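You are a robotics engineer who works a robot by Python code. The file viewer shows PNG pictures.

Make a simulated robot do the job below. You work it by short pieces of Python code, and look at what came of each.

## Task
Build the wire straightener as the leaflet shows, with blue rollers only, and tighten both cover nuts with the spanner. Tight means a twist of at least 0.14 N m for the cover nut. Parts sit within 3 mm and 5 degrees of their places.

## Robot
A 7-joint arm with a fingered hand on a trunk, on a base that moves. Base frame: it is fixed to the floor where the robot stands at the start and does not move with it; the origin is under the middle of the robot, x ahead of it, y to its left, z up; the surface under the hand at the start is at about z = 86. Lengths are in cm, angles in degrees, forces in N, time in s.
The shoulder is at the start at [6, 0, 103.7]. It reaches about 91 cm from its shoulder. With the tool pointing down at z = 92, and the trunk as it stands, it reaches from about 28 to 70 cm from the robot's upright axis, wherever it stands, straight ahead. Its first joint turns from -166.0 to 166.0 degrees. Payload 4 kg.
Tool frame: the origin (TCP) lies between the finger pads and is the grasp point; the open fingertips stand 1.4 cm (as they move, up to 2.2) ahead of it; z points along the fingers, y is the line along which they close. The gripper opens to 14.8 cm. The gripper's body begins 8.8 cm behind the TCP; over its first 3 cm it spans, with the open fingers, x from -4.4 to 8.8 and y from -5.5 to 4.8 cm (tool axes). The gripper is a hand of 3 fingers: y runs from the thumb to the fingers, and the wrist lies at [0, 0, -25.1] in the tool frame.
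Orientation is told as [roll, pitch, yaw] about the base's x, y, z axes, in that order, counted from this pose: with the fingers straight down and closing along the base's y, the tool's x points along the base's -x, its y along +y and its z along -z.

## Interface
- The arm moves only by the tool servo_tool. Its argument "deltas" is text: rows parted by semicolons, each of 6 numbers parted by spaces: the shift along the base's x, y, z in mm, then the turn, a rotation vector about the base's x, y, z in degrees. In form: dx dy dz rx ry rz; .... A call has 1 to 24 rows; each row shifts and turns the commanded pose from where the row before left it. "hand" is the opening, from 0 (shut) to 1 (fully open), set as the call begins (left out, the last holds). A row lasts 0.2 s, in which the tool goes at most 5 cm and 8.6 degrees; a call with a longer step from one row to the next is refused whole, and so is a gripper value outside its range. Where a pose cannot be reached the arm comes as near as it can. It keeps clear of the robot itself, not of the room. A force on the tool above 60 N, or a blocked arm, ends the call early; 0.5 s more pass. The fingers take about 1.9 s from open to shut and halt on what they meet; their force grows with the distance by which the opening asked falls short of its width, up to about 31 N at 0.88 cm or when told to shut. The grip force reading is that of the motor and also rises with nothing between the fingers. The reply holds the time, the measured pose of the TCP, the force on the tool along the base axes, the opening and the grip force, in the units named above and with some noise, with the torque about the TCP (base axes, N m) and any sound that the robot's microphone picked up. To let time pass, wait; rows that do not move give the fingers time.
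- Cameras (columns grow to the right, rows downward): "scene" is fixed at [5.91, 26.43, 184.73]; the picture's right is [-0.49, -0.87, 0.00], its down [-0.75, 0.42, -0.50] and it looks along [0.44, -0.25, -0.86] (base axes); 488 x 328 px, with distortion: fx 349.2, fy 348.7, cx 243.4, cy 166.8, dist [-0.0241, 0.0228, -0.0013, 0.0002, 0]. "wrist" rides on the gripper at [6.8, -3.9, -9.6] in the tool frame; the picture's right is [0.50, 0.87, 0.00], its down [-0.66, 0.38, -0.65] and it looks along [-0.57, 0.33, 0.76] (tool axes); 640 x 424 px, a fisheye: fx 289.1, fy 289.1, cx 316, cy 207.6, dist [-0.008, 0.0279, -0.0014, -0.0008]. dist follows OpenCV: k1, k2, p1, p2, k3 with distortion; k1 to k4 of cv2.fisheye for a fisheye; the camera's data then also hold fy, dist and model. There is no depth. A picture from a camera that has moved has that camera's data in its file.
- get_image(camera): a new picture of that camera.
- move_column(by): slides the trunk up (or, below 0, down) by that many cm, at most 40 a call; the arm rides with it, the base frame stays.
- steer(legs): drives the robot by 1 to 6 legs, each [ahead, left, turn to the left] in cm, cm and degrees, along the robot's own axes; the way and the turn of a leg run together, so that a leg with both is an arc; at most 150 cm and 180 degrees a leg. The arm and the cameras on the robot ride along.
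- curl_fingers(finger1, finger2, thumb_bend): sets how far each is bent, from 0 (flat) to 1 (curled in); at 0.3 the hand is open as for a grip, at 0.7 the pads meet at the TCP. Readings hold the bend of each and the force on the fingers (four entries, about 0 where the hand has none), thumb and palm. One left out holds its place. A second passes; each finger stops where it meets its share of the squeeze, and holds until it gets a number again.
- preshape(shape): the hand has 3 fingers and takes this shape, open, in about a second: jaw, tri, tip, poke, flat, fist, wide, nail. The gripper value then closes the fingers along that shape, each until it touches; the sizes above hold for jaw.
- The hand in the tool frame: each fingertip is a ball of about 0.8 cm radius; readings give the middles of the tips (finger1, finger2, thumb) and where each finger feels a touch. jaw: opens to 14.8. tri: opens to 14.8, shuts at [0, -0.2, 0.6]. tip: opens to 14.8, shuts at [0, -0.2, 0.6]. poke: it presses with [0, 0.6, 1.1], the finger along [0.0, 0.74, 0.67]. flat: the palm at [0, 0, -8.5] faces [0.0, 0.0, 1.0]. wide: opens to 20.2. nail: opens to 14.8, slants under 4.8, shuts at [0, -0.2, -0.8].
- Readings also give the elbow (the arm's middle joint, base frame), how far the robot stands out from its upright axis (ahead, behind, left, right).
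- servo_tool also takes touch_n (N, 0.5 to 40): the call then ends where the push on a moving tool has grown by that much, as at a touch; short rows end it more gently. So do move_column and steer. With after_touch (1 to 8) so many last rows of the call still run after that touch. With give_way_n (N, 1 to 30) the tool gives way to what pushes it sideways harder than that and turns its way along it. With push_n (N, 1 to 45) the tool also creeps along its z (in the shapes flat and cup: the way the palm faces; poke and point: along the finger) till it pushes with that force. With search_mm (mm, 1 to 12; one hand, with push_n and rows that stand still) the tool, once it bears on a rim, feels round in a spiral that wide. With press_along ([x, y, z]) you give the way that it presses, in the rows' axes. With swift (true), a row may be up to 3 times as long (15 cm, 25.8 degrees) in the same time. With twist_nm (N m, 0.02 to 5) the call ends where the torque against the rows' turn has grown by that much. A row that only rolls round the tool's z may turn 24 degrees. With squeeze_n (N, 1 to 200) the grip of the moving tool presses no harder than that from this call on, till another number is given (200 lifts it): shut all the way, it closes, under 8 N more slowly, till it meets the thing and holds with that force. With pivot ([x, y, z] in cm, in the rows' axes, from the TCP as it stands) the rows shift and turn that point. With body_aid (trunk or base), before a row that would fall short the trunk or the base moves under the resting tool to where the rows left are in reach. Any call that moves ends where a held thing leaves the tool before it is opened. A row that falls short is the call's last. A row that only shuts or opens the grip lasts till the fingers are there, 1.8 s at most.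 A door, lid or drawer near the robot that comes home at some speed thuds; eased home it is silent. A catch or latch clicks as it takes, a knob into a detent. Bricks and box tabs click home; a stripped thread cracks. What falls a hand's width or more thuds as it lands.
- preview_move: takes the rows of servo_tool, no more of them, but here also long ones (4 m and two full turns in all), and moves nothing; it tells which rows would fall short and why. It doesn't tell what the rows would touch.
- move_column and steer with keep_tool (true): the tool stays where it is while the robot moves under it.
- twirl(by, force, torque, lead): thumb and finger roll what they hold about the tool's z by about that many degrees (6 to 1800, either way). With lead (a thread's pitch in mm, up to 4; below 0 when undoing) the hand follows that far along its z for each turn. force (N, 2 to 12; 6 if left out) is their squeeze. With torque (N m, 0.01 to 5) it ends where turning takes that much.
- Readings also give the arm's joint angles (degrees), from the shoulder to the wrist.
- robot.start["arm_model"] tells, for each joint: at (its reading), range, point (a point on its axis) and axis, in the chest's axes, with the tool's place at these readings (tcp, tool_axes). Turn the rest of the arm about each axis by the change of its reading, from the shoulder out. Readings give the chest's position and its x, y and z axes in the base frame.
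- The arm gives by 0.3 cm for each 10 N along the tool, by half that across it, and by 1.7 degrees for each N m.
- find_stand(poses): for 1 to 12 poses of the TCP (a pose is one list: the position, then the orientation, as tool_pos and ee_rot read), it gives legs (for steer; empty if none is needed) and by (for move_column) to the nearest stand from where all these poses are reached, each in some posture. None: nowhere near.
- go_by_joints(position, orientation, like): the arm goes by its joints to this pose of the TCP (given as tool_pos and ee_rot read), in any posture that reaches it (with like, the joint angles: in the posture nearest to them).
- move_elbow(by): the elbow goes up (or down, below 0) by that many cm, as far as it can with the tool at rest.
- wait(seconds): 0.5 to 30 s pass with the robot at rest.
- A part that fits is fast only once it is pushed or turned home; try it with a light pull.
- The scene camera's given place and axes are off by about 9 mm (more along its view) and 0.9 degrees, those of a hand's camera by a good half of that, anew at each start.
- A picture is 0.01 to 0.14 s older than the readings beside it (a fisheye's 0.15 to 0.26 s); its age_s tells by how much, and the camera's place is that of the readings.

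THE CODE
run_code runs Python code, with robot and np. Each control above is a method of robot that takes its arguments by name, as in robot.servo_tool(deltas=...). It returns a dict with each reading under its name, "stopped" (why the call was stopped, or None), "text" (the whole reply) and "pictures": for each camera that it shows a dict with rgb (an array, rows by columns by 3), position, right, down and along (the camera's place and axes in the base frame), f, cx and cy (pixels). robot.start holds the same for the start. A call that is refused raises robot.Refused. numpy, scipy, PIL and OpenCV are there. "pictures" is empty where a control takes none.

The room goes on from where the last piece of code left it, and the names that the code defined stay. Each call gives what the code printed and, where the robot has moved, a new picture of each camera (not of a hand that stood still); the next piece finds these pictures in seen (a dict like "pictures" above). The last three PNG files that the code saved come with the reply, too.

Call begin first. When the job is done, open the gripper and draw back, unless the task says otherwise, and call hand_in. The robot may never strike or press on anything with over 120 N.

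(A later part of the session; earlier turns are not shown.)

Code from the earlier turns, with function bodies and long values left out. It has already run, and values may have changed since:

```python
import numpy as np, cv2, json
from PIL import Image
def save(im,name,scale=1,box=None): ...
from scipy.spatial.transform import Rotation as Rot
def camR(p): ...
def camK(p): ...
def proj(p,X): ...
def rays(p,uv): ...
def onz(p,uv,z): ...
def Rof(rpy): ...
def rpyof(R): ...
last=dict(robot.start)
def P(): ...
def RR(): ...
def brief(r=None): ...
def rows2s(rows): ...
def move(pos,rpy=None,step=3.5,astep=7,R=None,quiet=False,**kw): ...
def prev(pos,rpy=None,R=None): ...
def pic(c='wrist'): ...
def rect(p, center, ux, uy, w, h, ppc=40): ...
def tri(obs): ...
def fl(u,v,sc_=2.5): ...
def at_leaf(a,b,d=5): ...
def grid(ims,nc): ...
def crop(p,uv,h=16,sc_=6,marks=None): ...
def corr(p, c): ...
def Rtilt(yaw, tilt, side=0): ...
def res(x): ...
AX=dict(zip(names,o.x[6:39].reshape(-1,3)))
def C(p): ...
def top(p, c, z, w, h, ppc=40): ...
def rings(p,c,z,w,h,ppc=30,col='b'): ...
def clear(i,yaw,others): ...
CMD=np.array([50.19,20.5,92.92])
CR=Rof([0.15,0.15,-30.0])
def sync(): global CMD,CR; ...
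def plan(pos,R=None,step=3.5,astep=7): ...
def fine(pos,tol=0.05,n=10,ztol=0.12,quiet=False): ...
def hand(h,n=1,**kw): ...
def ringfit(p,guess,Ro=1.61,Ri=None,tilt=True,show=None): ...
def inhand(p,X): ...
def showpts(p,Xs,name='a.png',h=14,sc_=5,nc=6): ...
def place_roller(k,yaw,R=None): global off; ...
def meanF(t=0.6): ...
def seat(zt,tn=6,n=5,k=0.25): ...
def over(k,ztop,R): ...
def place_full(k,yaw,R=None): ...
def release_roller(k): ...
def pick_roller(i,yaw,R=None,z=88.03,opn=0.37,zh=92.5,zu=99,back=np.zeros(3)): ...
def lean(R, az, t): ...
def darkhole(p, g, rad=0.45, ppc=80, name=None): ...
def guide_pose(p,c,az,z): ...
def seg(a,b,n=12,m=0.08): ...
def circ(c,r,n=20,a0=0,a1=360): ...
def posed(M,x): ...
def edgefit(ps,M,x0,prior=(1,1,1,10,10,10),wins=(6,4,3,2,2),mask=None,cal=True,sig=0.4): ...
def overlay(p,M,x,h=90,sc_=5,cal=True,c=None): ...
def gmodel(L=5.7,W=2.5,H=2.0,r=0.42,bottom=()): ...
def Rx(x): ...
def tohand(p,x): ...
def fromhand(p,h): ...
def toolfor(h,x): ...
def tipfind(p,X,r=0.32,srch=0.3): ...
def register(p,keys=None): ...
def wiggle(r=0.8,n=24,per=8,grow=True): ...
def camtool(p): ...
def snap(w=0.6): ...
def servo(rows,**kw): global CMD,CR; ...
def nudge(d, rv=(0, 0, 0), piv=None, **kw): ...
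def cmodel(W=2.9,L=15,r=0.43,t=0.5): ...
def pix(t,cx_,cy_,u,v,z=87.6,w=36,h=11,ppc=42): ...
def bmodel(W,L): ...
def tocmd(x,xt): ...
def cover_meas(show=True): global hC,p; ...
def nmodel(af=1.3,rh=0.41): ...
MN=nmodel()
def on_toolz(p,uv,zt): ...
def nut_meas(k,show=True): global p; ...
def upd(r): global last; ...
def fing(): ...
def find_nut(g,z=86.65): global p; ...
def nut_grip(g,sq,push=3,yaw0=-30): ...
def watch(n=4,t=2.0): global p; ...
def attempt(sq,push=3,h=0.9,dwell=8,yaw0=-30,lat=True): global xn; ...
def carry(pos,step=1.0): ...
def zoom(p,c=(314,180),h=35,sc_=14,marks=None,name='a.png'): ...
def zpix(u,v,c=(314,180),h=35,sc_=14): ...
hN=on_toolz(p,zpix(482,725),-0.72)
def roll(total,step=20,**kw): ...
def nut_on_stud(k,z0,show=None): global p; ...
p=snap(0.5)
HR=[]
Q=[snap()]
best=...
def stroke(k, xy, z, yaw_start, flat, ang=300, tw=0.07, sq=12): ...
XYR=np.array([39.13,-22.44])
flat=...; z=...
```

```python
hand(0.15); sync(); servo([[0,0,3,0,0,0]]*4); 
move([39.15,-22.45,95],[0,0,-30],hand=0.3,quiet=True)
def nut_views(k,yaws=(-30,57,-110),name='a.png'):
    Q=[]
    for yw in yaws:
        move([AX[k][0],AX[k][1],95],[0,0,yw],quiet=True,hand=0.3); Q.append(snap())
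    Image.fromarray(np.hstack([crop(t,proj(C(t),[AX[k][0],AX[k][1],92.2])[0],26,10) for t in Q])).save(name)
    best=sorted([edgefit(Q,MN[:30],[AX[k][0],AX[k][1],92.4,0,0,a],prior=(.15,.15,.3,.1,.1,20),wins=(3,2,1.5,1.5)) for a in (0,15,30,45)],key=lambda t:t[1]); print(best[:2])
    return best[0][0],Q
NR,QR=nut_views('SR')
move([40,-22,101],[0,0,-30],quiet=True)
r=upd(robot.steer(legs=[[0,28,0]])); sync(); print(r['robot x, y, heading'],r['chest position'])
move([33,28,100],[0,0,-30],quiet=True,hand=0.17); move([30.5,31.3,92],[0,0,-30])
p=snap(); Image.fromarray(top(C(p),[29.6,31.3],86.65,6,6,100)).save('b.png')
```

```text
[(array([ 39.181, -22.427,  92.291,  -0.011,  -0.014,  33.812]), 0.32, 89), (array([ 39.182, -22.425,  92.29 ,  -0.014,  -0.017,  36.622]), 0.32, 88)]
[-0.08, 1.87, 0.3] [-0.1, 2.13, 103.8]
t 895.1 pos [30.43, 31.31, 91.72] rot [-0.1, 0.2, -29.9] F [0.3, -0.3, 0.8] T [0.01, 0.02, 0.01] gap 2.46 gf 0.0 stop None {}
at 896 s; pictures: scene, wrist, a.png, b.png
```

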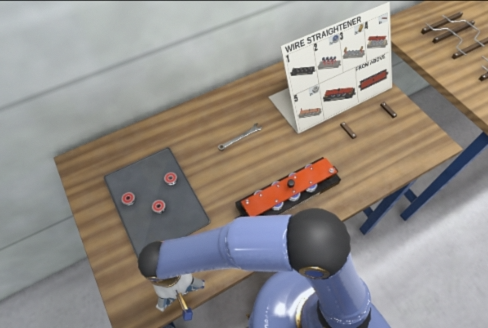

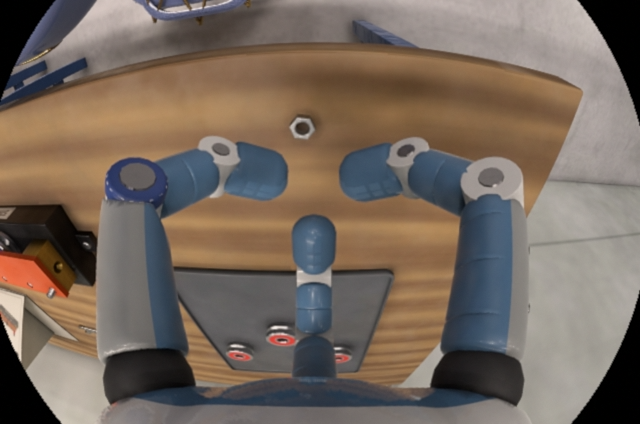

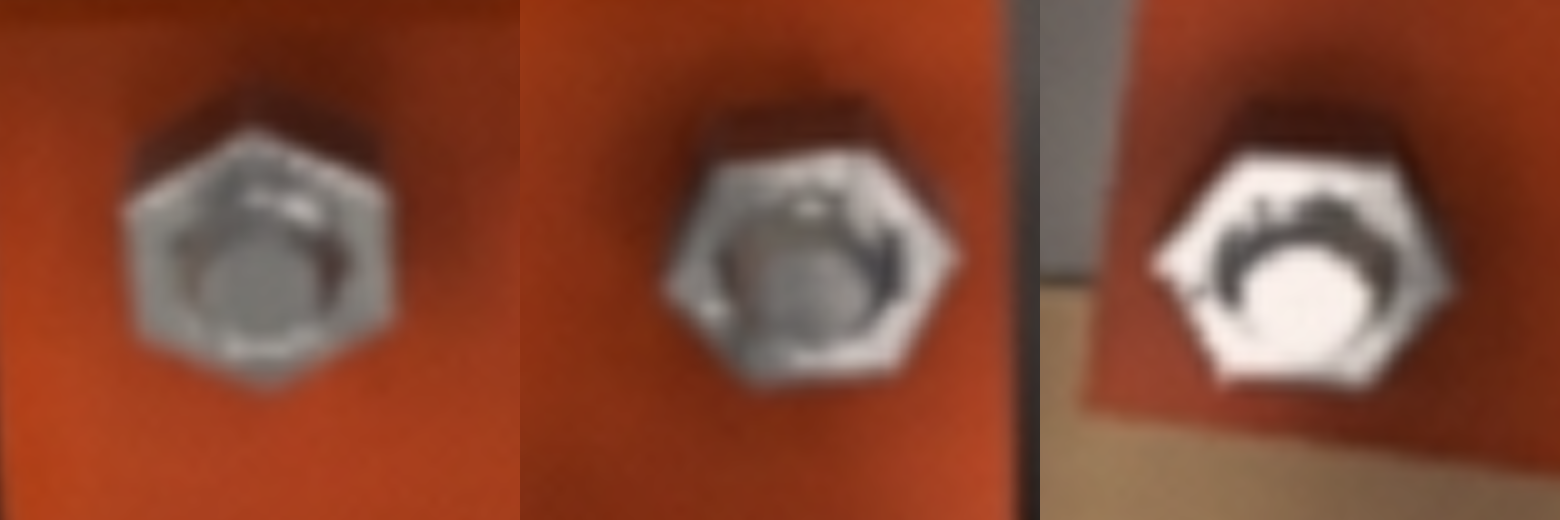

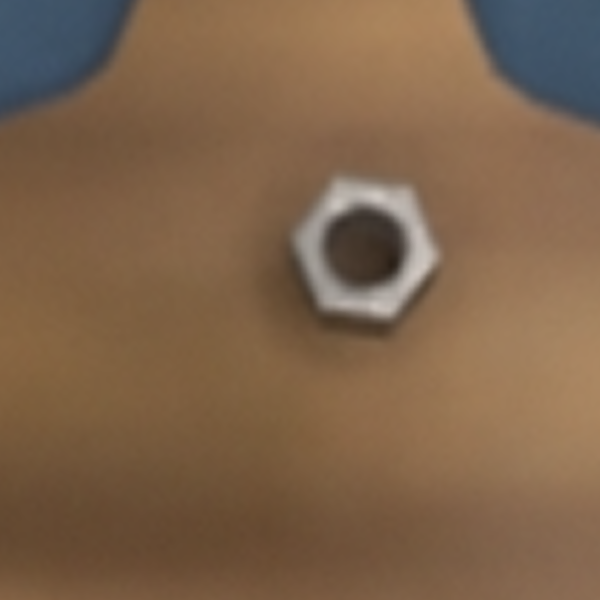

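```python
move([30.13,30.65,89],[0,0,22],quiet=True)
xn=nut_grip([30.13,30.65],15,3,yaw0=30)
servo([[0,0,8,0,0,0]]); fing()
carry([40,14.5,86.9]); fing(); carry([42,14,94.4]); carry([AX['SL'][0],AX['SL'][1],94.4])
p=snap(0.5); fing()
zoom(p,marks=np.vstack([proj(C(p),AX['SL']),proj(C(p),p['tool_pos']+Rof(p['ee_rot'])@hN)])); print(p['tool_pos'],p['ee_rot'],CMD,last['joint angles'])
```

```text
nut [30.171 30.641 86.671 -0.007 -0.006 -9.639] 0.1 tool [30.17  30.76  88.961]
nut [30.05  30.633 86.698  0.009 -0.01  -6.298] 0.11 tool [30.063 30.576 88.26 ]
t 902.6 pos [30.11, 30.69, 85.95] rot [0.3, 0.0, 20.3] F [0.4, -0.8, 3.2] T [-0.05, 0.03, -0.04] gap 2.47 gf 0.0 stop None {}
gap 2.47 gf 0.0 tips [[1.67, 0.95, -0.78], [-1.81, 1.0, -0.78], [0.01, -2.1, -0.81]] ff [1.3, 0.0, 0.1, 0.0, 2.1, 0.0] touch [[1.59, 0.7, 0.04], None, [0.03, -1.96, 0.01]]
t 903.9 pos [30.12, 30.64, 86.01] rot [0.3, 0.0, 20.3] F [-0.8, -0.2, 1.3] T [-0.05, 0.01, -0.02] gap 1.13 gf 14.8 stop None {}
gap 1.13 gf 14.8 tips [[1.04, 0.61, -0.82], [-1.1, 0.7, -0.88], [0.02, -1.21, -0.84]] ff [10.7, 10.6, 0.0, 0.0, 10.4, 0.0] touch [[0.54, 0.28, -0.52], [-0.6, 0.34, -0.5], [-0.03, -0.7, -0.43]]
gap 1.12 gf 15.5 tips [[1.04, 0.61, -0.82], [-1.1, 0.7, -0.88], [0.02, -1.21, -0.84]] ff [10.6, 10.7, 0.1, 0.0, 10.7, 0.0] touch [[0.51, 0.36, -0.45], [-0.53, 0.32, -0.51], [0.02, -0.7, -0.48]]
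[39.85 14.61 86.8 ] 1.12 [10.6, 10.7, 0.0, 0.1, 10.6, 0.0] None
gap 1.12 gf 14.6 tips [[1.04, 0.61, -0.82], [-1.1, 0.7, -0.88], [0.0, -1.19, -0.94]] ff [10.6, 10.7, 0.0, 0.1, 10.6, 0.0] touch [[0.46, 0.31, -0.53], [-0.7, 0.28, -0.51], [0.1, -0.64, -0.46]]
[41.95 13.98 94.19] 1.07 [10.6, 10.7, 0.0, 0.0, 10.5, 0.1] None
[42.84  4.61 94.2 ] 1.07 [10.7, 10.7, 0.0, 0.0, 10.4, 0.0] None
gap 1.07 gf 15.2 tips [[1.04, 0.61, -0.82], [-1.1, 0.7, -0.88], [-0.04, -1.17, -0.83]] ff [10.6, 10.7, 0.0, 0.0, 10.6, 0.0] touch [[0.57, 0.26, -0.49], [-0.6, 0.31, -0.56], [-0.03, -0.66, -0.53]]
[42.861  4.588 94.357] [-0.1   -0.282 20.381] [42.797  4.553 94.38 ] [15.5, 10.3, 21.1, 118.5, -4.7, 51.6, -101.9]
at 914 s; pictures: scene, wrist, a.png
```

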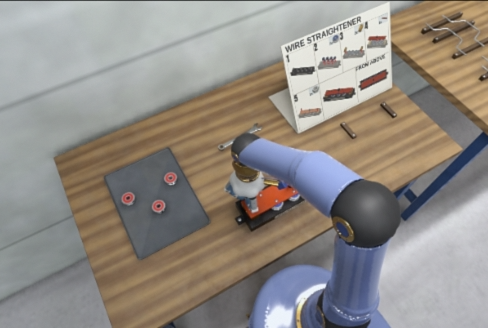

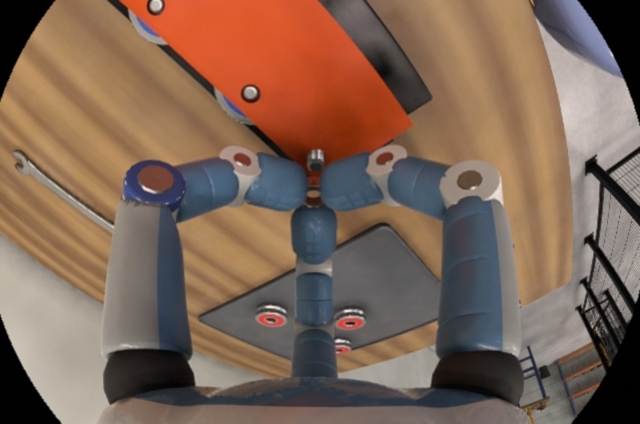

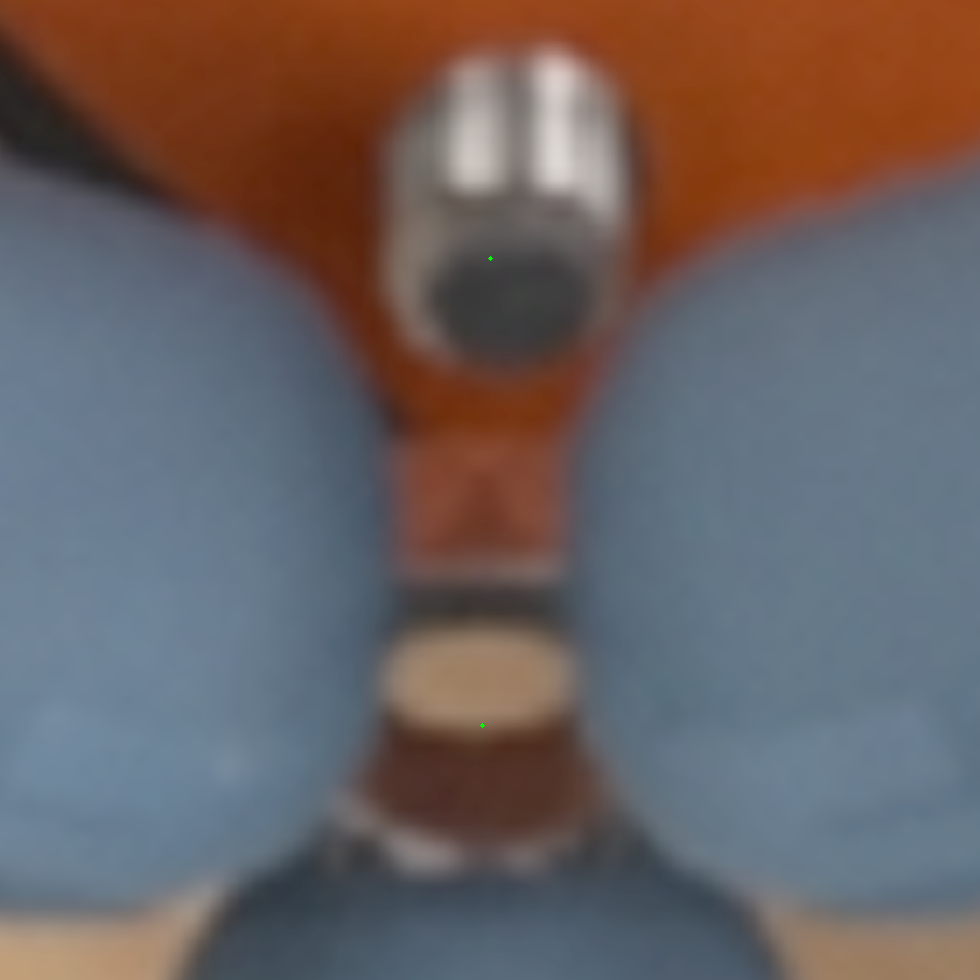

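```python
hN=on_toolz(p,zpix(480,733),-0.72); nut=p['tool_pos']+Rof(p['ee_rot'])@hN
st=onz(C(p),zpix(512,305),92.61)[0]; d=st-nut; print(hN,nut,st,d)
nudge([d[0],d[1],-1.3])
r=servo([[0,0,-1.5,0,0,0]]*8,touch_n=1.5); brief(); fing(); print(meanF())
p=snap(0.5); zoom(p); print(p['tool_pos'])
```

```text
[ 0.089 -0.028 -0.72 ] [42.784  4.531 95.077] [42.813  4.689 92.61 ] [ 0.029  0.158 -2.467]
t 915.8 pos [42.96, 4.82, 92.61] rot [0.0, -0.3, 20.3] F [-0.4, 0.1, 1.7] T [0.0, 0.01, -0.01] gap 1.07 gf 14.6 stop stopped in row 4: the force on the tool changed by as much as was asked; the commanded pose now lies on the row's line, as far along as the tool got {}
gap 1.07 gf 14.6 tips [[1.04, 0.61, -0.82], [-1.1, 0.7, -0.88], [-0.1, -1.25, -1.04]] ff [11.6, 11.3, 0.1, 0.0, 11.1, 0.0] touch [[0.49, 0.32, -0.49], [-0.57, 0.27, -0.63], [-0.01, -0.76, -0.47]]
(array([ 0.05, -0.08,  1.28]), array([-0.03,  0.03,  0.02]))
[42.899  4.751 92.658]
at 917 s; pictures: scene, wrist, a.png
```

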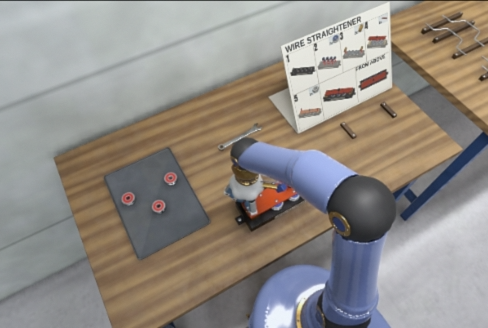

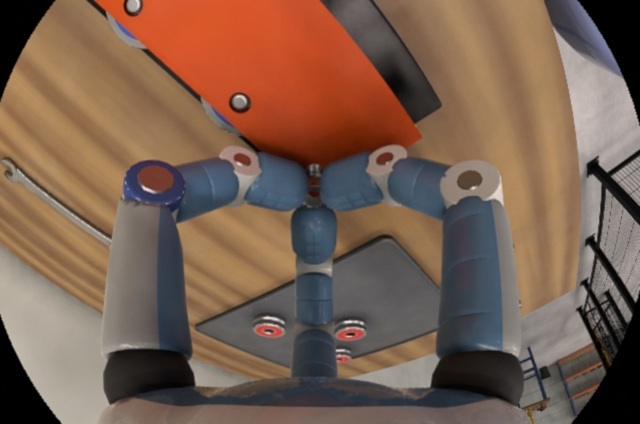

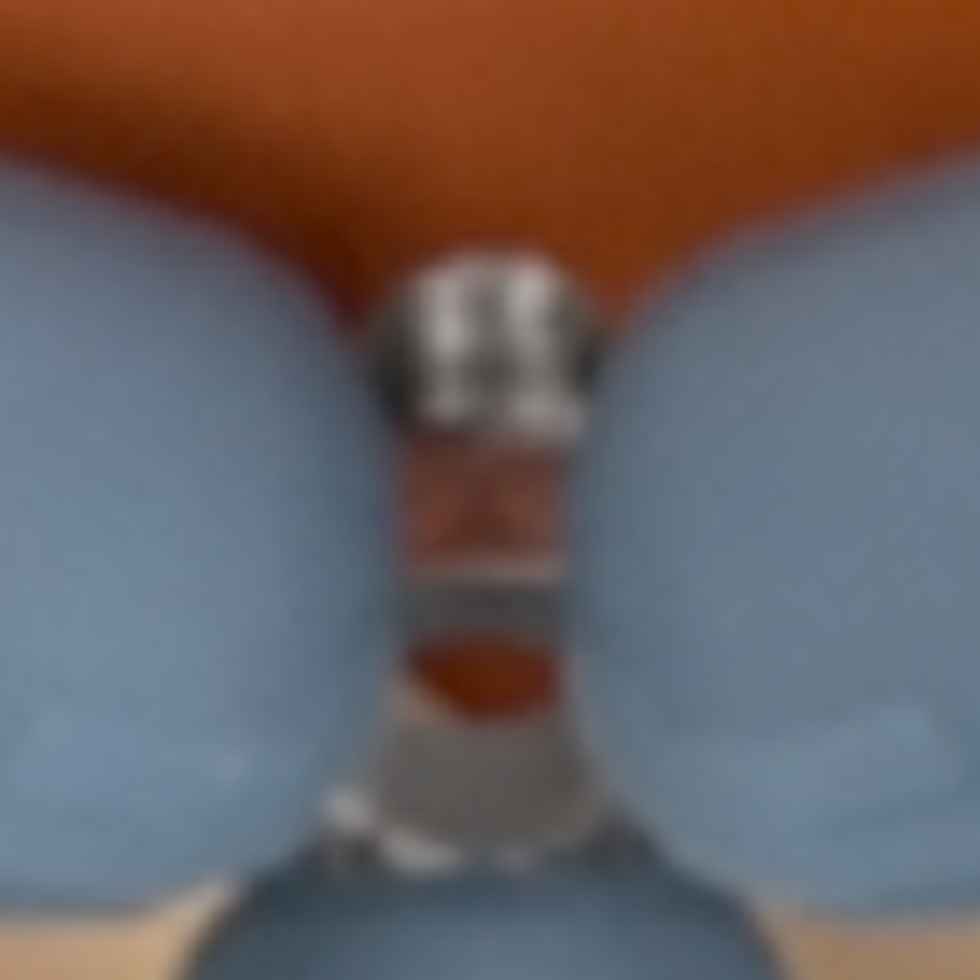

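```python
nudge([0,0,0.12]); nudge([-0.10,-0.11,0])
r=servo([[0,0,-1,0,0,0]]*6,touch_n=1.5); brief(); fing(); print(meanF())
p=snap(0.5); zoom(p); print(p['tool_pos'])
```

```text
t 918.9 pos [42.8, 4.61, 92.46] rot [0.0, -0.3, 20.3] F [-0.7, 0.2, -1.9] T [0.02, -0.01, 0.01] gap 0.93 gf 14.9 stop stopped in row 4: the force on the tool changed by as much as was asked; the commanded pose now lies on the row's line, as far along as the tool got {}
gap 0.93 gf 14.9 tips [[0.94, 0.48, -0.91], [-1.1, 0.7, -0.88], [0.02, -1.23, -0.87]] ff [10.4, 9.8, 0.1, 0.0, 9.4, 0.1] touch [[0.51, 0.36, -0.37], [-0.6, 0.18, -0.27], [-0.04, -0.71, -0.36]]
(array([-0.21,  0.33, -1.77]), array([0.02, 0.01, 0.02]))
[42.719  4.643 92.471]
at 920 s; pictures: scene, wrist, a.png
```

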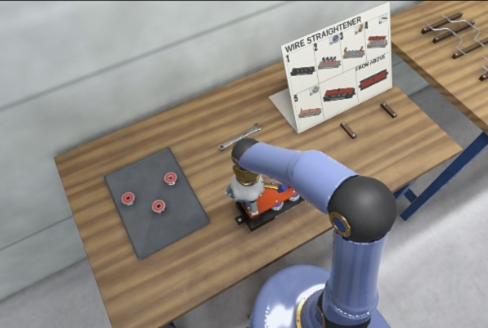

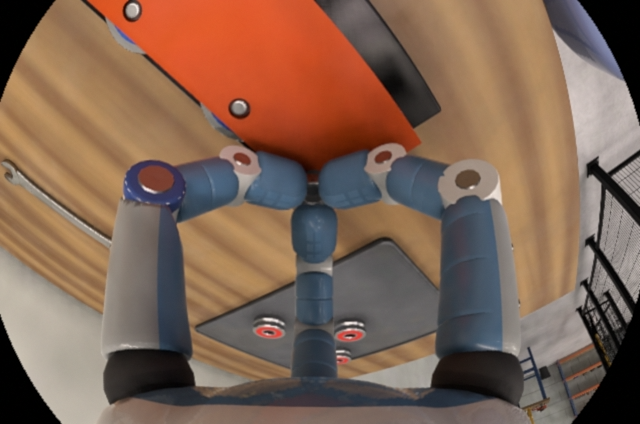

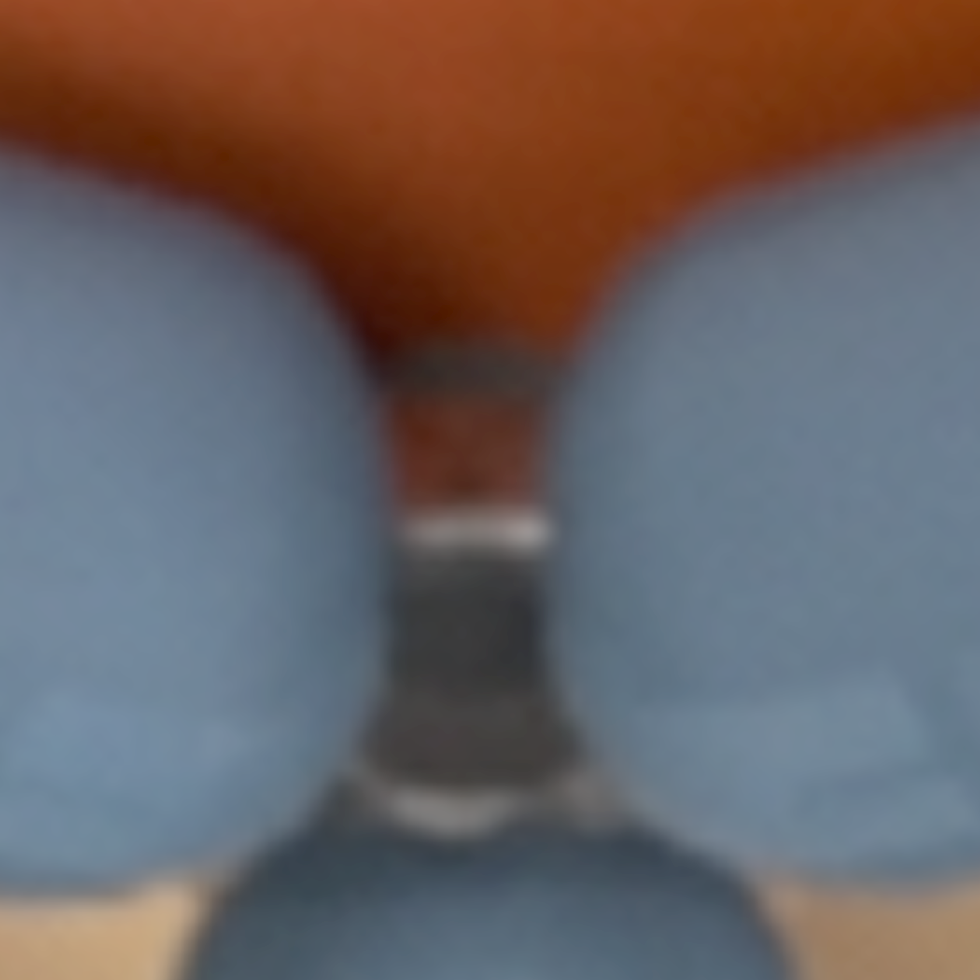

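```python
nudge([0,0.02,-0.15]); print(meanF(0.5))
y0=rpyof(CR)[2]
r=servo([[0,0,-0.03,0,0,-8.33]]*15,twist_nm=0.08); brief(); print(meanF(0.5)); fing()
r=servo([[0,0,-0.03,0,0,-8.33]]*15,twist_nm=0.08); brief(); print(meanF(0.5),last['joint angles']); fing()
for i in range(6):
    r=servo([[0,0,0.6,0,0,0]]); F,Tq=meanF(0.5); print(F,P())
    if F[2]<-1.5: break
```

```text
(array([-1.05, -0.11,  2.93]), array([ 0.02, -0.02,  0.  ]))
t 924.2 pos [42.83, 4.64, 92.39] rot [0.0, -0.4, -104.9] F [2.6, -2.4, 3.1] T [-0.03, 0.0, 0.02] gap 0.98 gf 15.3 stop None {}
(array([ 2.22, -1.99,  3.59]), array([ 0.  , -0.02, -0.01]))
gap 0.98 gf 14.9 tips [[0.94, 0.48, -0.91], [-1.1, 0.7, -0.88], [0.02, -1.23, -0.87]] ff [11.6, 13.4, 0.1, 0.1, 10.3, 0.0] touch [[0.6, 0.27, -0.34], [-0.59, 0.31, -0.29], [-0.01, -0.67, -0.41]]
t 928.1 pos [42.75, 4.43, 92.48] rot [0.0, -0.6, 130.5] F [0.1, -1.2, 0.8] T [0.03, 0.0, 0.02] gap 0.97 gf 15.1 stop None {}
(array([ 0.  , -1.07,  0.58]), array([0.03, 0.03, 0.01])) [-15.0, 11.8, -12.7, 119.8, 3.9, 48.9, 139.5]
gap 0.97 gf 15.1 tips [[0.94, 0.48, -0.91], [-1.02, 0.49, -0.89], [0.02, -1.23, -0.87]] ff [10.2, 11.1, 0.0, 0.0, 11.4, 0.0] touch [[0.61, 0.2, -0.29], [-0.55, 0.37, -0.32], [-0.1, -0.74, -0.25]]
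[-0.51 -0.42  0.6 ] [42.75  4.43 92.48]
[-0.5  -0.62 -2.33] [42.76  4.43 92.52]
at 931 s; pictures: scene, wrist
```

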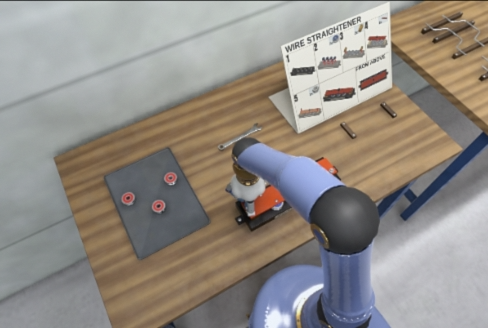

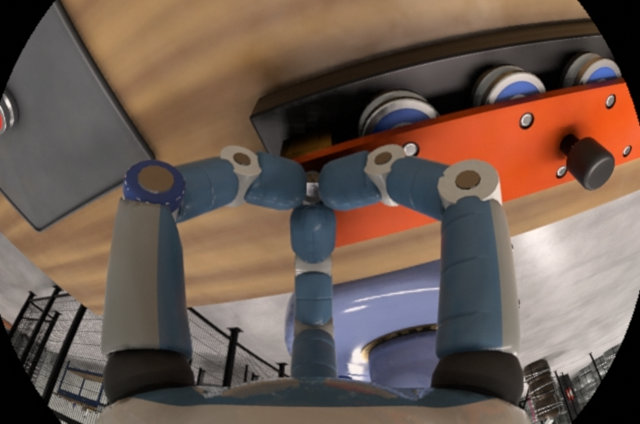

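```python
def stroke(k,xy,zn,yaw_start,flat,ang=300,tw=0.06,sq=12):
    yw=yaw_start+(((flat-30-yaw_start)+30)%60-30); z=max(91.8,zn-0.8)
    hand(0.16); move([CMD[0],CMD[1],92.9],quiet=True)
    cur=rpyof(CR)[2]; d=(yw-cur)%360
    if d>1 and d<345: roll(d)
    move([xy[0],xy[1],92.9],[0,0,yw],quiet=True)
    x=nut_on_stud(k,zn,'a.png')
    assert np.linalg.norm(p['tool_pos'][:2]-xy)<0.35
    dy=((x[5]-30-p['ee_rot'][2])+30)%60-30
    if abs(dy)>4: print('realign',dy); roll(dy)
    r=move([xy[0],xy[1],z],step=0.3,quiet=True)
    hand(0,2,squeeze_n=sq); y0=rpyof(CR)[2]; F,Tq=meanF(0.5); print('   grip',P(),'F',F,last['finger_gap'])
    r=roll(-ang,12.5,twist_nm=tw); F,Tq=meanF(0.5)
    turned=(y0-last['ee_rot'][2])%360
    print('   end',P(),'turned',round(turned),'F',F,'T',Tq,'gap',last['finger_gap'],last['joint angles'][6],r['stopped'])
    return (x[5]-turned)%60,r,turned
servo([[0,0,-0.6,0,0,0]])
XYL=np.array([42.79,4.55]); flat=(130.5+30)%60; zn=92.95
for i in range(8):
    flat,r,turned=stroke('SL',XYL,zn,57,flat); zn-=0.125*turned/360
    if r['stopped']: break
print(zn)
```

```text
nut on stud [42.808  4.282 93.093  0.004 -0.004 39.683] 0.11 tool [42.808  4.421 93.028] 70.32354033698404
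   grip [42.74  4.6  92.16] F [-0.75  0.22  0.13] 0.89
   end [42.83  4.51 92.31] turned 300 F [ 0.08 -0.57  0.39] T [ 0.02 -0.01  0.  ] gap 0.89 139.4 None
nut on stud [42.683  4.353 93.152  0.013 -0.013 38.924] 0.17 tool [42.718  4.515 93.138] 69.15989666345958
   grip [42.67  4.51 92.08] F [-0.85  0.04  0.32] 1.01
   end [42.8   4.49 92.09] turned 300 F [ 2.06 -1.14  0.41] T [-0.04  0.04  0.03] gap 0.88 139.6 None
nut on stud [42.665  4.355 93.084  0.008 -0.018 40.997] 0.14 tool [42.615  4.569 93.094] 68.54953552344024
   grip [42.69  4.57 92.17] F [ 0.6  -0.57  0.99] 0.94
   end [42.72  4.63 92.18] turned 300 F [3.22 0.83 3.48] T [ 0.    0.01 -0.01] gap 0.92 139.8 None
nut on stud [42.666  4.266 92.964  0.011 -0.008 36.535] 0.16 tool [42.677  4.414 93.157] 70.6251113385964
realign -4.090546678262797
   grip [42.79  4.39 91.97] F [ 0.18  1.27 -0.2 ] 0.94
   end [42.74  4.6  91.97] turned 300 F [ 2.67 -1.63 -0.52] T [ 0.03  0.02 -0.02] gap 0.88 141.0 None
nut on stud [42.738  4.295 93.044  0.019 -0.018 29.378] 0.23 tool [42.774  4.667 93.07 ] 65.81834047668924
realign -6.440293681241386
   grip [42.8   4.63 91.93] F [-1.07  0.07 -0.17] 0.98
   end [42.72  4.62 91.86] turned 300 F [-0.18 -0.34  0.67] T [-0.04 -0.01  0.05] gap 0.9 145.4 None
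nut on stud [42.8    4.286 92.746  0.014 -0.014 28.831] 0.11 tool [42.818  4.483 92.915] 59.09378917828919
   grip [42.71  4.59 91.91] F [ 0.15 -0.53  2.14] 0.93
   end [42.78  4.54 92.07] turned 182 F [2.14 1.34 2.48] T [-0.03  0.01 -0.05] gap 0.89 32.4 stopped in row 16: the torque grew by the amount asked; the commanded pose is now the measured one
92.36531871734812
at 1021 s; pictures: scene, wrist, a.png
```

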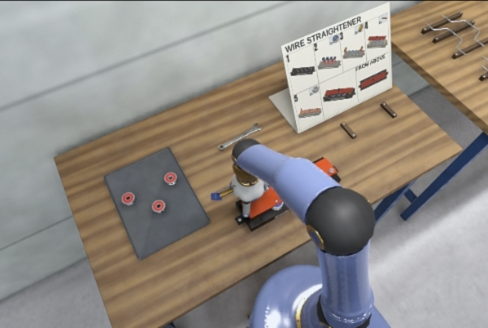

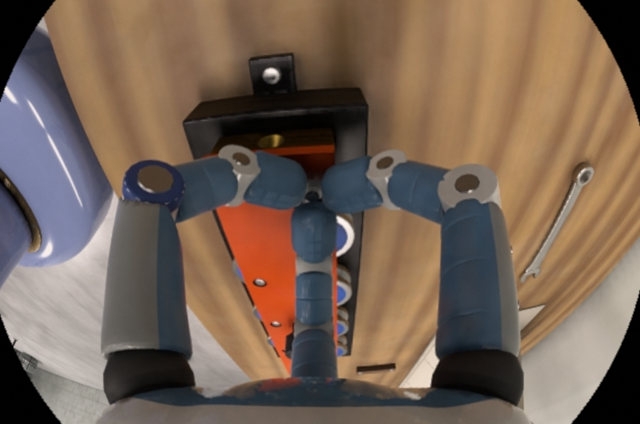

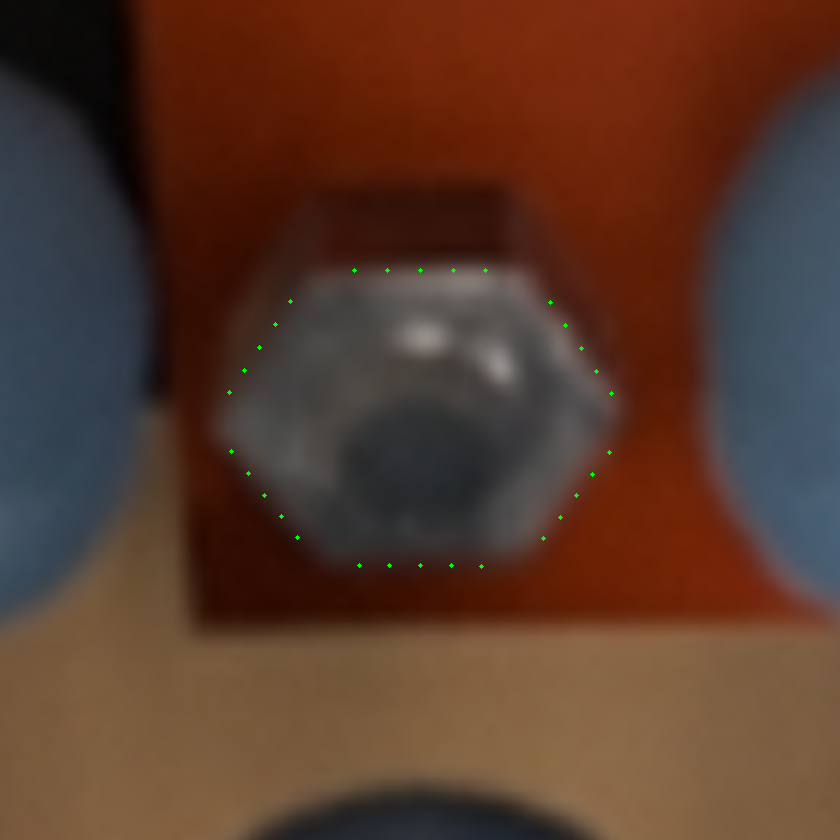

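```python
def meanT(n=6):
    L=[];F=[]
    for i in range(n):
        r=upd(robot.wait(seconds=0.5)); L.append(r['ft_torque']); F.append(r['force'])
    return np.mean(L,0),np.mean(F,0)
print(meanT())
for i in range(8):
    roll(-6); Tq,F=meanT(4); print(last['ee_rot'][2],Tq,F,last['finger_gap'])
    if Tq[2]>0.05: break
hand(0.16); sync(); servo([[0,0,3,0,0,0]]*4)
roll(100)
NL,QL=nut_views('SL')
```

```text
(array([-0.008,  0.025, -0.103]), array([2.017, 1.883, 2.567]))
-128.8 [ 0.018 -0.008  0.048] [0.1   0.25  3.725] 0.89
-134.7 [ 0.013 -0.007  0.09 ] [-0.425 -0.5    4.35 ] 0.9
[(array([42.719,  4.616, 92.26 ,  0.009, -0.017, 23.945]), 0.31, 90), (array([42.725,  4.614, 92.251,  0.007, -0.015, 22.857]), 0.34, 90)]
at 1043 s; pictures: scene, wrist, a.png
```

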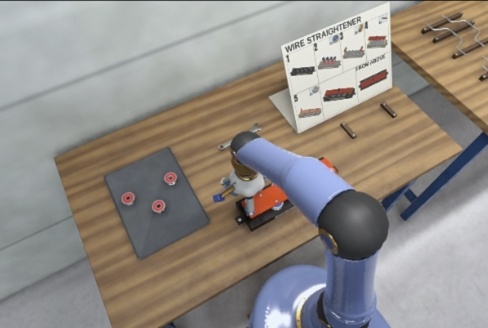

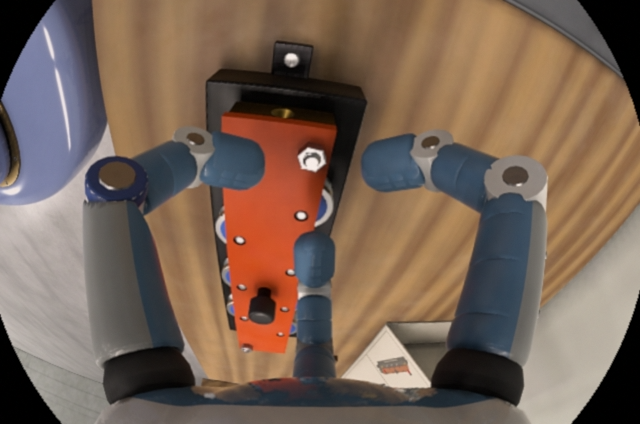

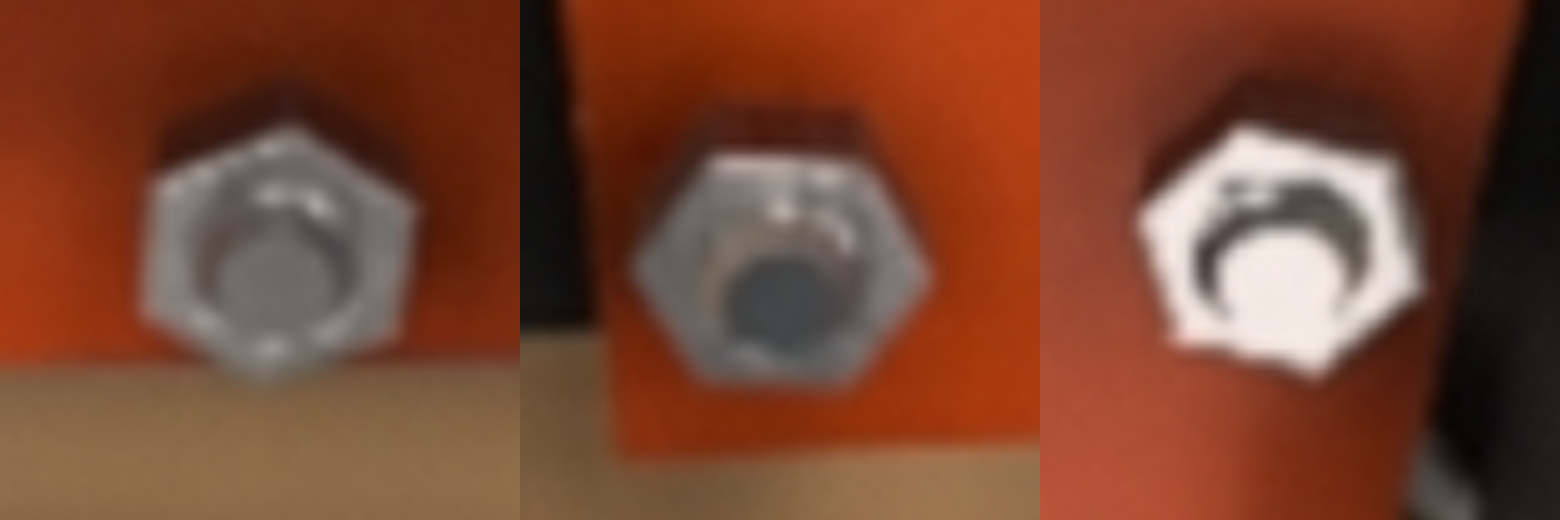

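```python
move([45,12,101],[0,0,-30],quiet=True,hand=0.3)
r=upd(robot.steer(legs=[[0,-22,0]])); sync(); print(r['robot x, y, heading'],r['chest position'])
S_=[]
move([58,-6.5,99],[0,0,-30],quiet=True,hand=1)
for pos,yw in [([66,-6.5,94],-30),([62,-6.5,93],-30)]:
    move(pos,[0,0,yw]); S_.append(snap())
move([66,-4,96],[0,0,30],quiet=True,hand=0.3); move([66.6,-6.5,92],[0,0,92]); S_.append(snap()); print(last['joint angles'])
Image.fromarray(grid([top(C(t),[67,-6.5],86.5,20,5.5,78) for t in S_],1)).save('a.png')
```

```text
[-0.08, -19.34, 0.2] [-0.06, -19.89, 103.93]
t 1050.4 pos [65.83, -6.34, 94.04] rot [-0.3, 0.2, -30.2] F [-0.2, -0.5, -0.4] T [-0.01, -0.03, 0.04] gap 14.61 gf 0.0 stop None {}
t 1051.7 pos [61.97, -6.5, 92.92] rot [-0.2, -0.1, -30.2] F [0.5, 0.3, 0.1] T [0.0, -0.01, 0.02] gap 14.61 gf 0.0 stop None {}
t 1057.0 pos [66.48, -6.49, 92.06] rot [0.2, 0.0, 92.4] F [0.6, 1.1, -0.2] T [-0.02, 0.01, 0.02] gap 4.57 gf 0.1 stop None {}
[-2.8, 56.4, 23.8, 47.3, -19.9, 79.4, -161.6]
at 1058 s; pictures: scene, wrist, a.png
```

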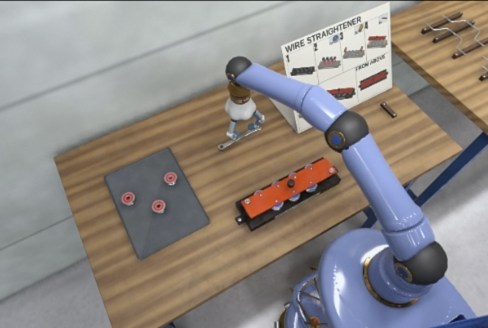

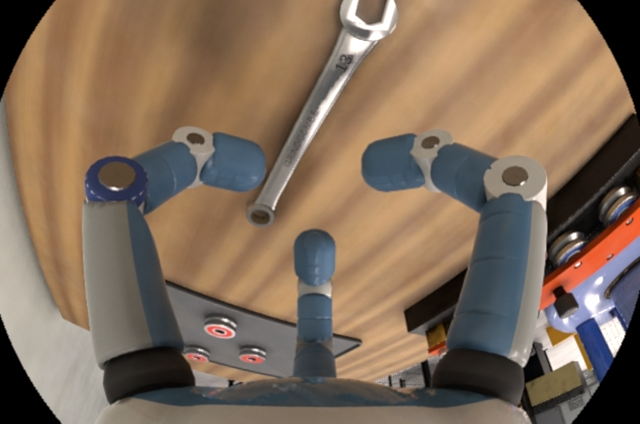

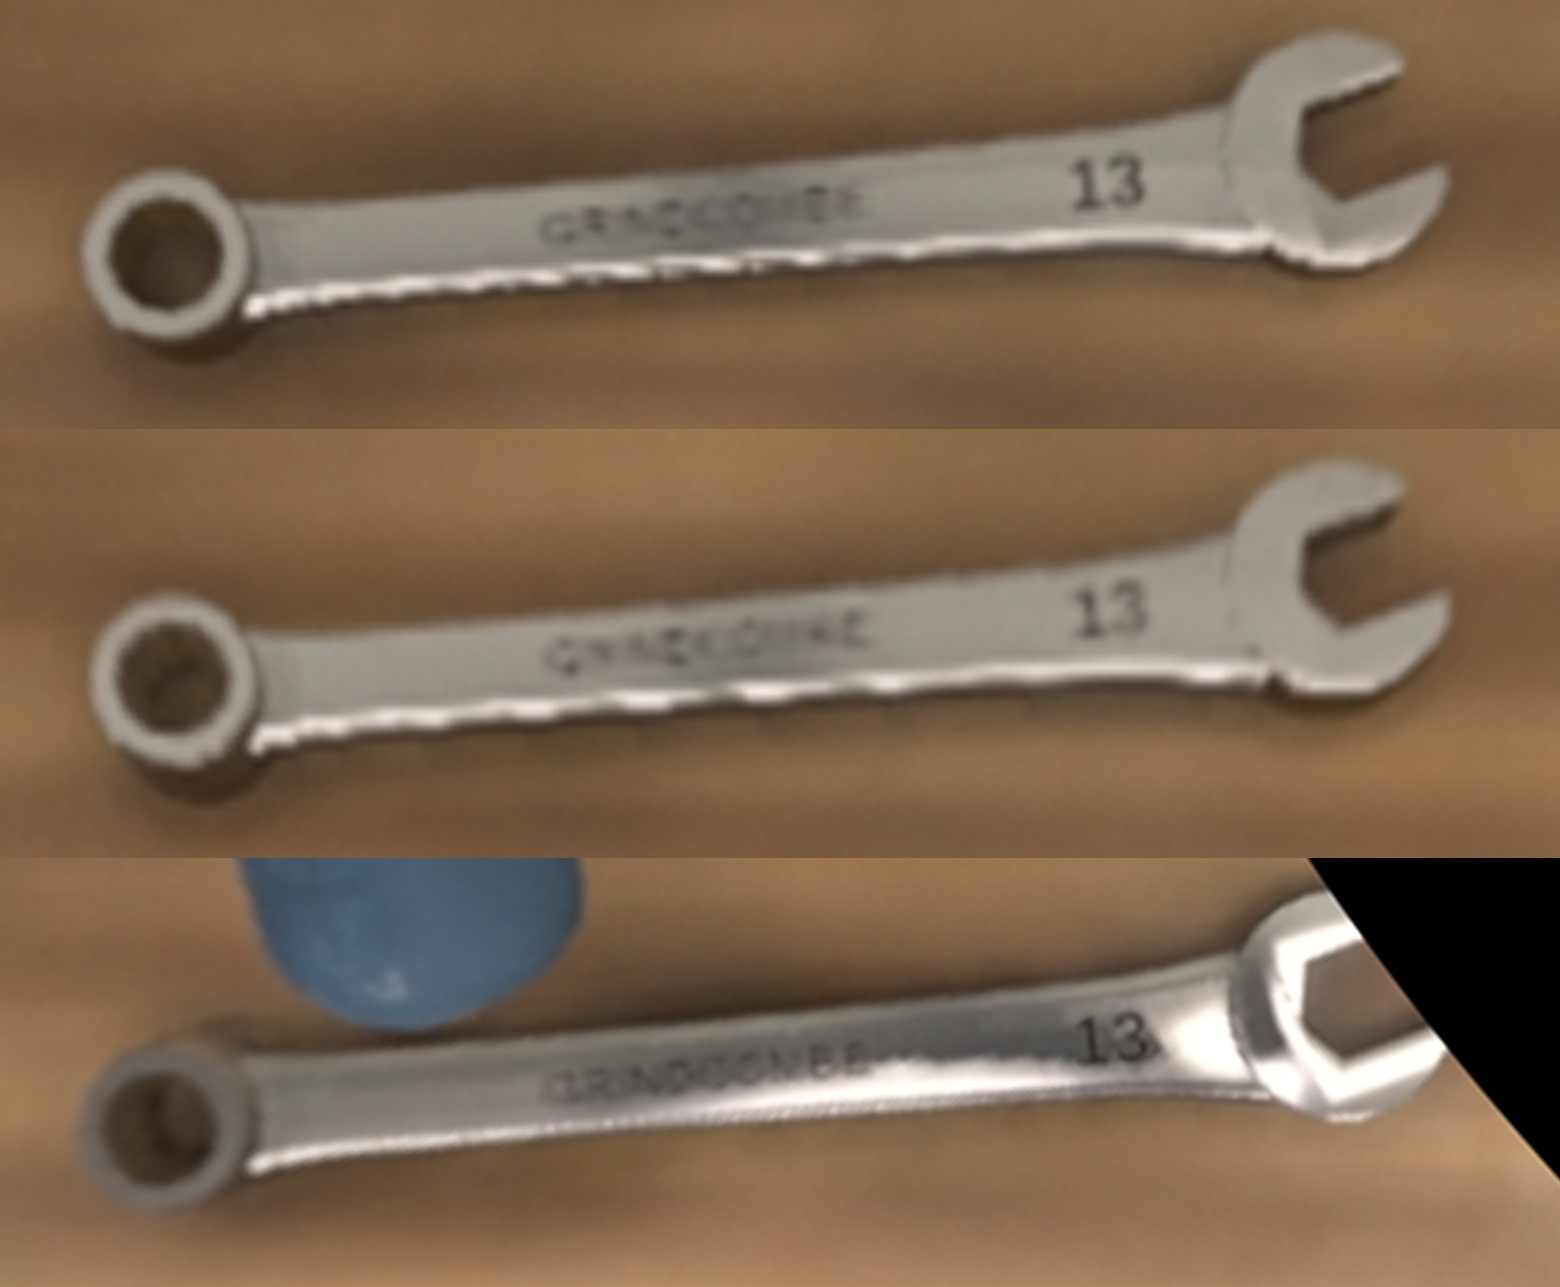

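```python
def spx(i,u,v): return proj(C(S_[i]),[67-(v-429*i-214.5)/78,-6.5-(u-780)/78,86.5])[0]
print('ring',tri([(C(S_[0]),spx(0,166,255)),(C(S_[1]),spx(1,173,679)),(C(S_[2]),spx(2,161,1126))]))
print('jawback',tri([(C(S_[0]),spx(0,1298,166)),(C(S_[1]),spx(1,1302,594)),(C(S_[2]),spx(2,1303,1018))]))
print('jawlow',tri([(C(S_[0]),spx(0,1338,205)),(C(S_[1]),spx(1,1342,633)),(C(S_[2]),spx(2,1343,1060))]))
print('13',tri([(C(S_[0]),spx(0,1107,183)),(C(S_[1]),spx(1,1110,610)),(C(S_[2]),spx(2,1112,1037))]))
print('G',tri([(C(S_[0]),spx(0,560,229)),(C(S_[1]),spx(1,565,660)),(C(S_[2]),spx(2,565,1087))]))
Image.fromarray(np.hstack([top(C(t),[67.8,-13.6],86.55,4.5,4.5,150) for t in S_[:2]])).save('a.png')
```

```text
ring (array([66.376,  1.223, 86.73 ]), [[-0.7, -0.0], [0.6, 0.0], [-0.0, 0.0]])
jawback (array([ 67.682, -13.203,  86.417]), [[-0.3, 0.2], [0.3, -0.2], [-0.0, 0.1]])
jawlow (array([ 67.155, -13.707,  86.454]), [[-0.4, 0.1], [0.2, -0.2], [-0.2, 0.2]])
13 (array([ 67.448, -10.733,  86.447]), [[-0.4, 0.2], [0.1, -0.3], [-0.2, 0.2]])
G (array([66.814, -3.713, 86.472]), [[-0.5, -0.2], [0.4, 0.1], [-0.2, 0.1]])
at 1058 s; pictures: a.png
```

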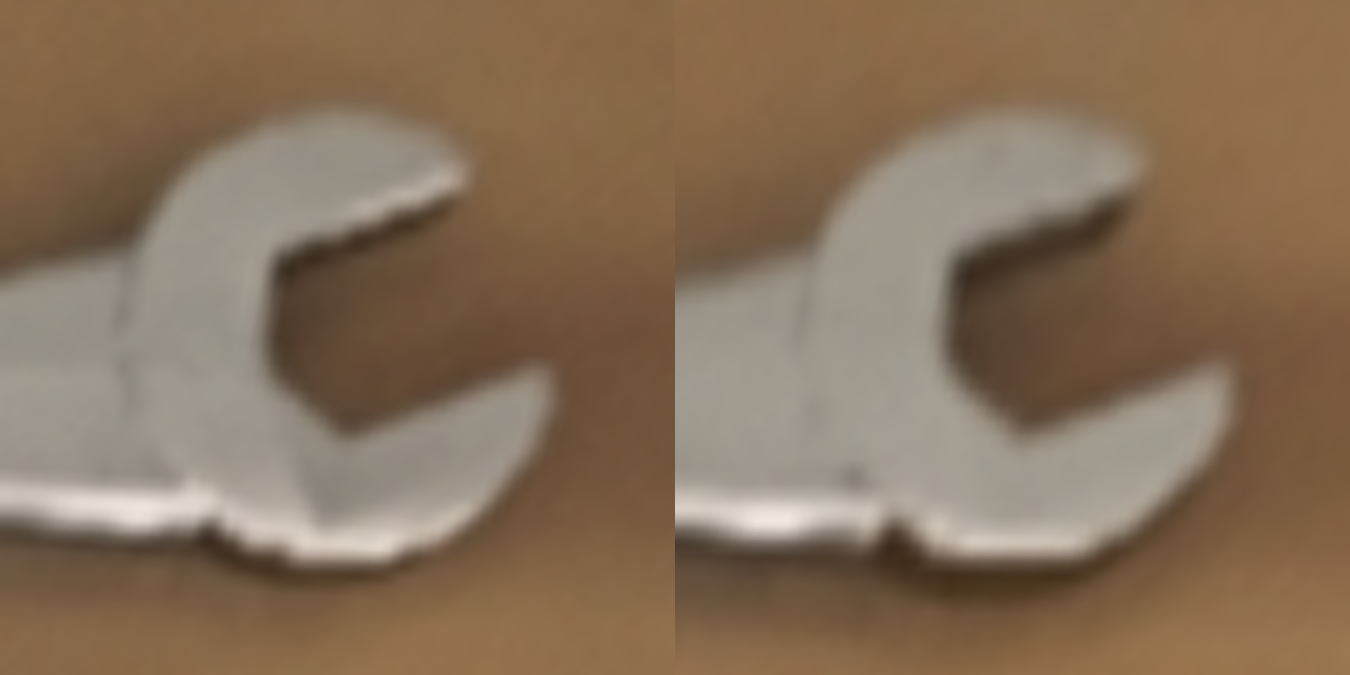

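```python
def rot2(M,a):
    R=Rot.from_euler('z',a,degrees=True).as_matrix(); return np.c_[M[:,:3]@R.T,M[:,3:]@R.T]
g_=0.655
JAW=rot2(np.vstack([seg([-0.36,g_,0],[0.95,g_,0],12),seg([-0.36,-g_,0],[0.95,-g_,0],12),seg([-0.36,g_,0],[-0.73,0,0],6,0.15),seg([-0.36,-g_,0],[-0.73,0,0],6,0.15)]),15)
RING=np.vstack([circ([-15.1,0,0.3],1.07,16,90,270),circ([-15.1,0,0.3],0.73,20)])
HND=np.vstack([seg([-13.3,0.62,-0.05],[-10,0.65,-0.05],8),seg([-13.3,-0.62,-0.05],[-10,-0.65,-0.05],8),seg([-5,0.69,-0.1],[-3.2,0.72,-0.1],8),seg([-5,-0.69,-0.1],[-3.2,-0.72,-0.1],8)])
MS=np.vstack([JAW,RING,HND])
xs,e,n=edgefit(S_,MS,[67.84,-13.8,86.46,0,0,-84.45],prior=(1,1,0.1,0.5,0.5,3),wins=(3,2,1.5)); print(xs,e,n); XS0=xs.copy()
Rs=Rof([0,0,xs[5]+180]); cg=xs[:3]+Rx(xs)@[-7.3,0,0]; tg=cg+Rs@[0,0.55,0]; print(tg)
move([tg[0],tg[1],88.5],R=Rs,hand=0.23,step=1.2); print(last['joint angles'])
p=snap(); x,e,n=edgefit(p,MS,xs,prior=(1,1,0.05,0.1,0.1,3),wins=(5,3,2,1.5)); print(x,e,n,p['tool_pos'])
Image.fromarray(overlay(p,MS,x,h=170,sc_=3.2)).save('a.png')
```

```text
[ 67.882 -13.809  86.49   -1.11   -0.166 -84.169] 0.29 299
[66.593 -6.603 86.469]
t 1058.6 pos [66.64, -6.59, 88.65] rot [0.3, 0.1, 95.8] F [0.2, -0.7, 0.2] T [-0.01, 0.0, 0.0] gap 3.3 gf 0.2 stop None {}
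[-2.2, 58.5, 24.0, 49.7, -20.9, 75.6, -164.6]
[ 67.87  -13.985  86.546  -1.098  -0.183 -84.05 ] 0.31 101 [66.643 -6.745 88.641]
at 1059 s; pictures: scene, wrist, a.png
```

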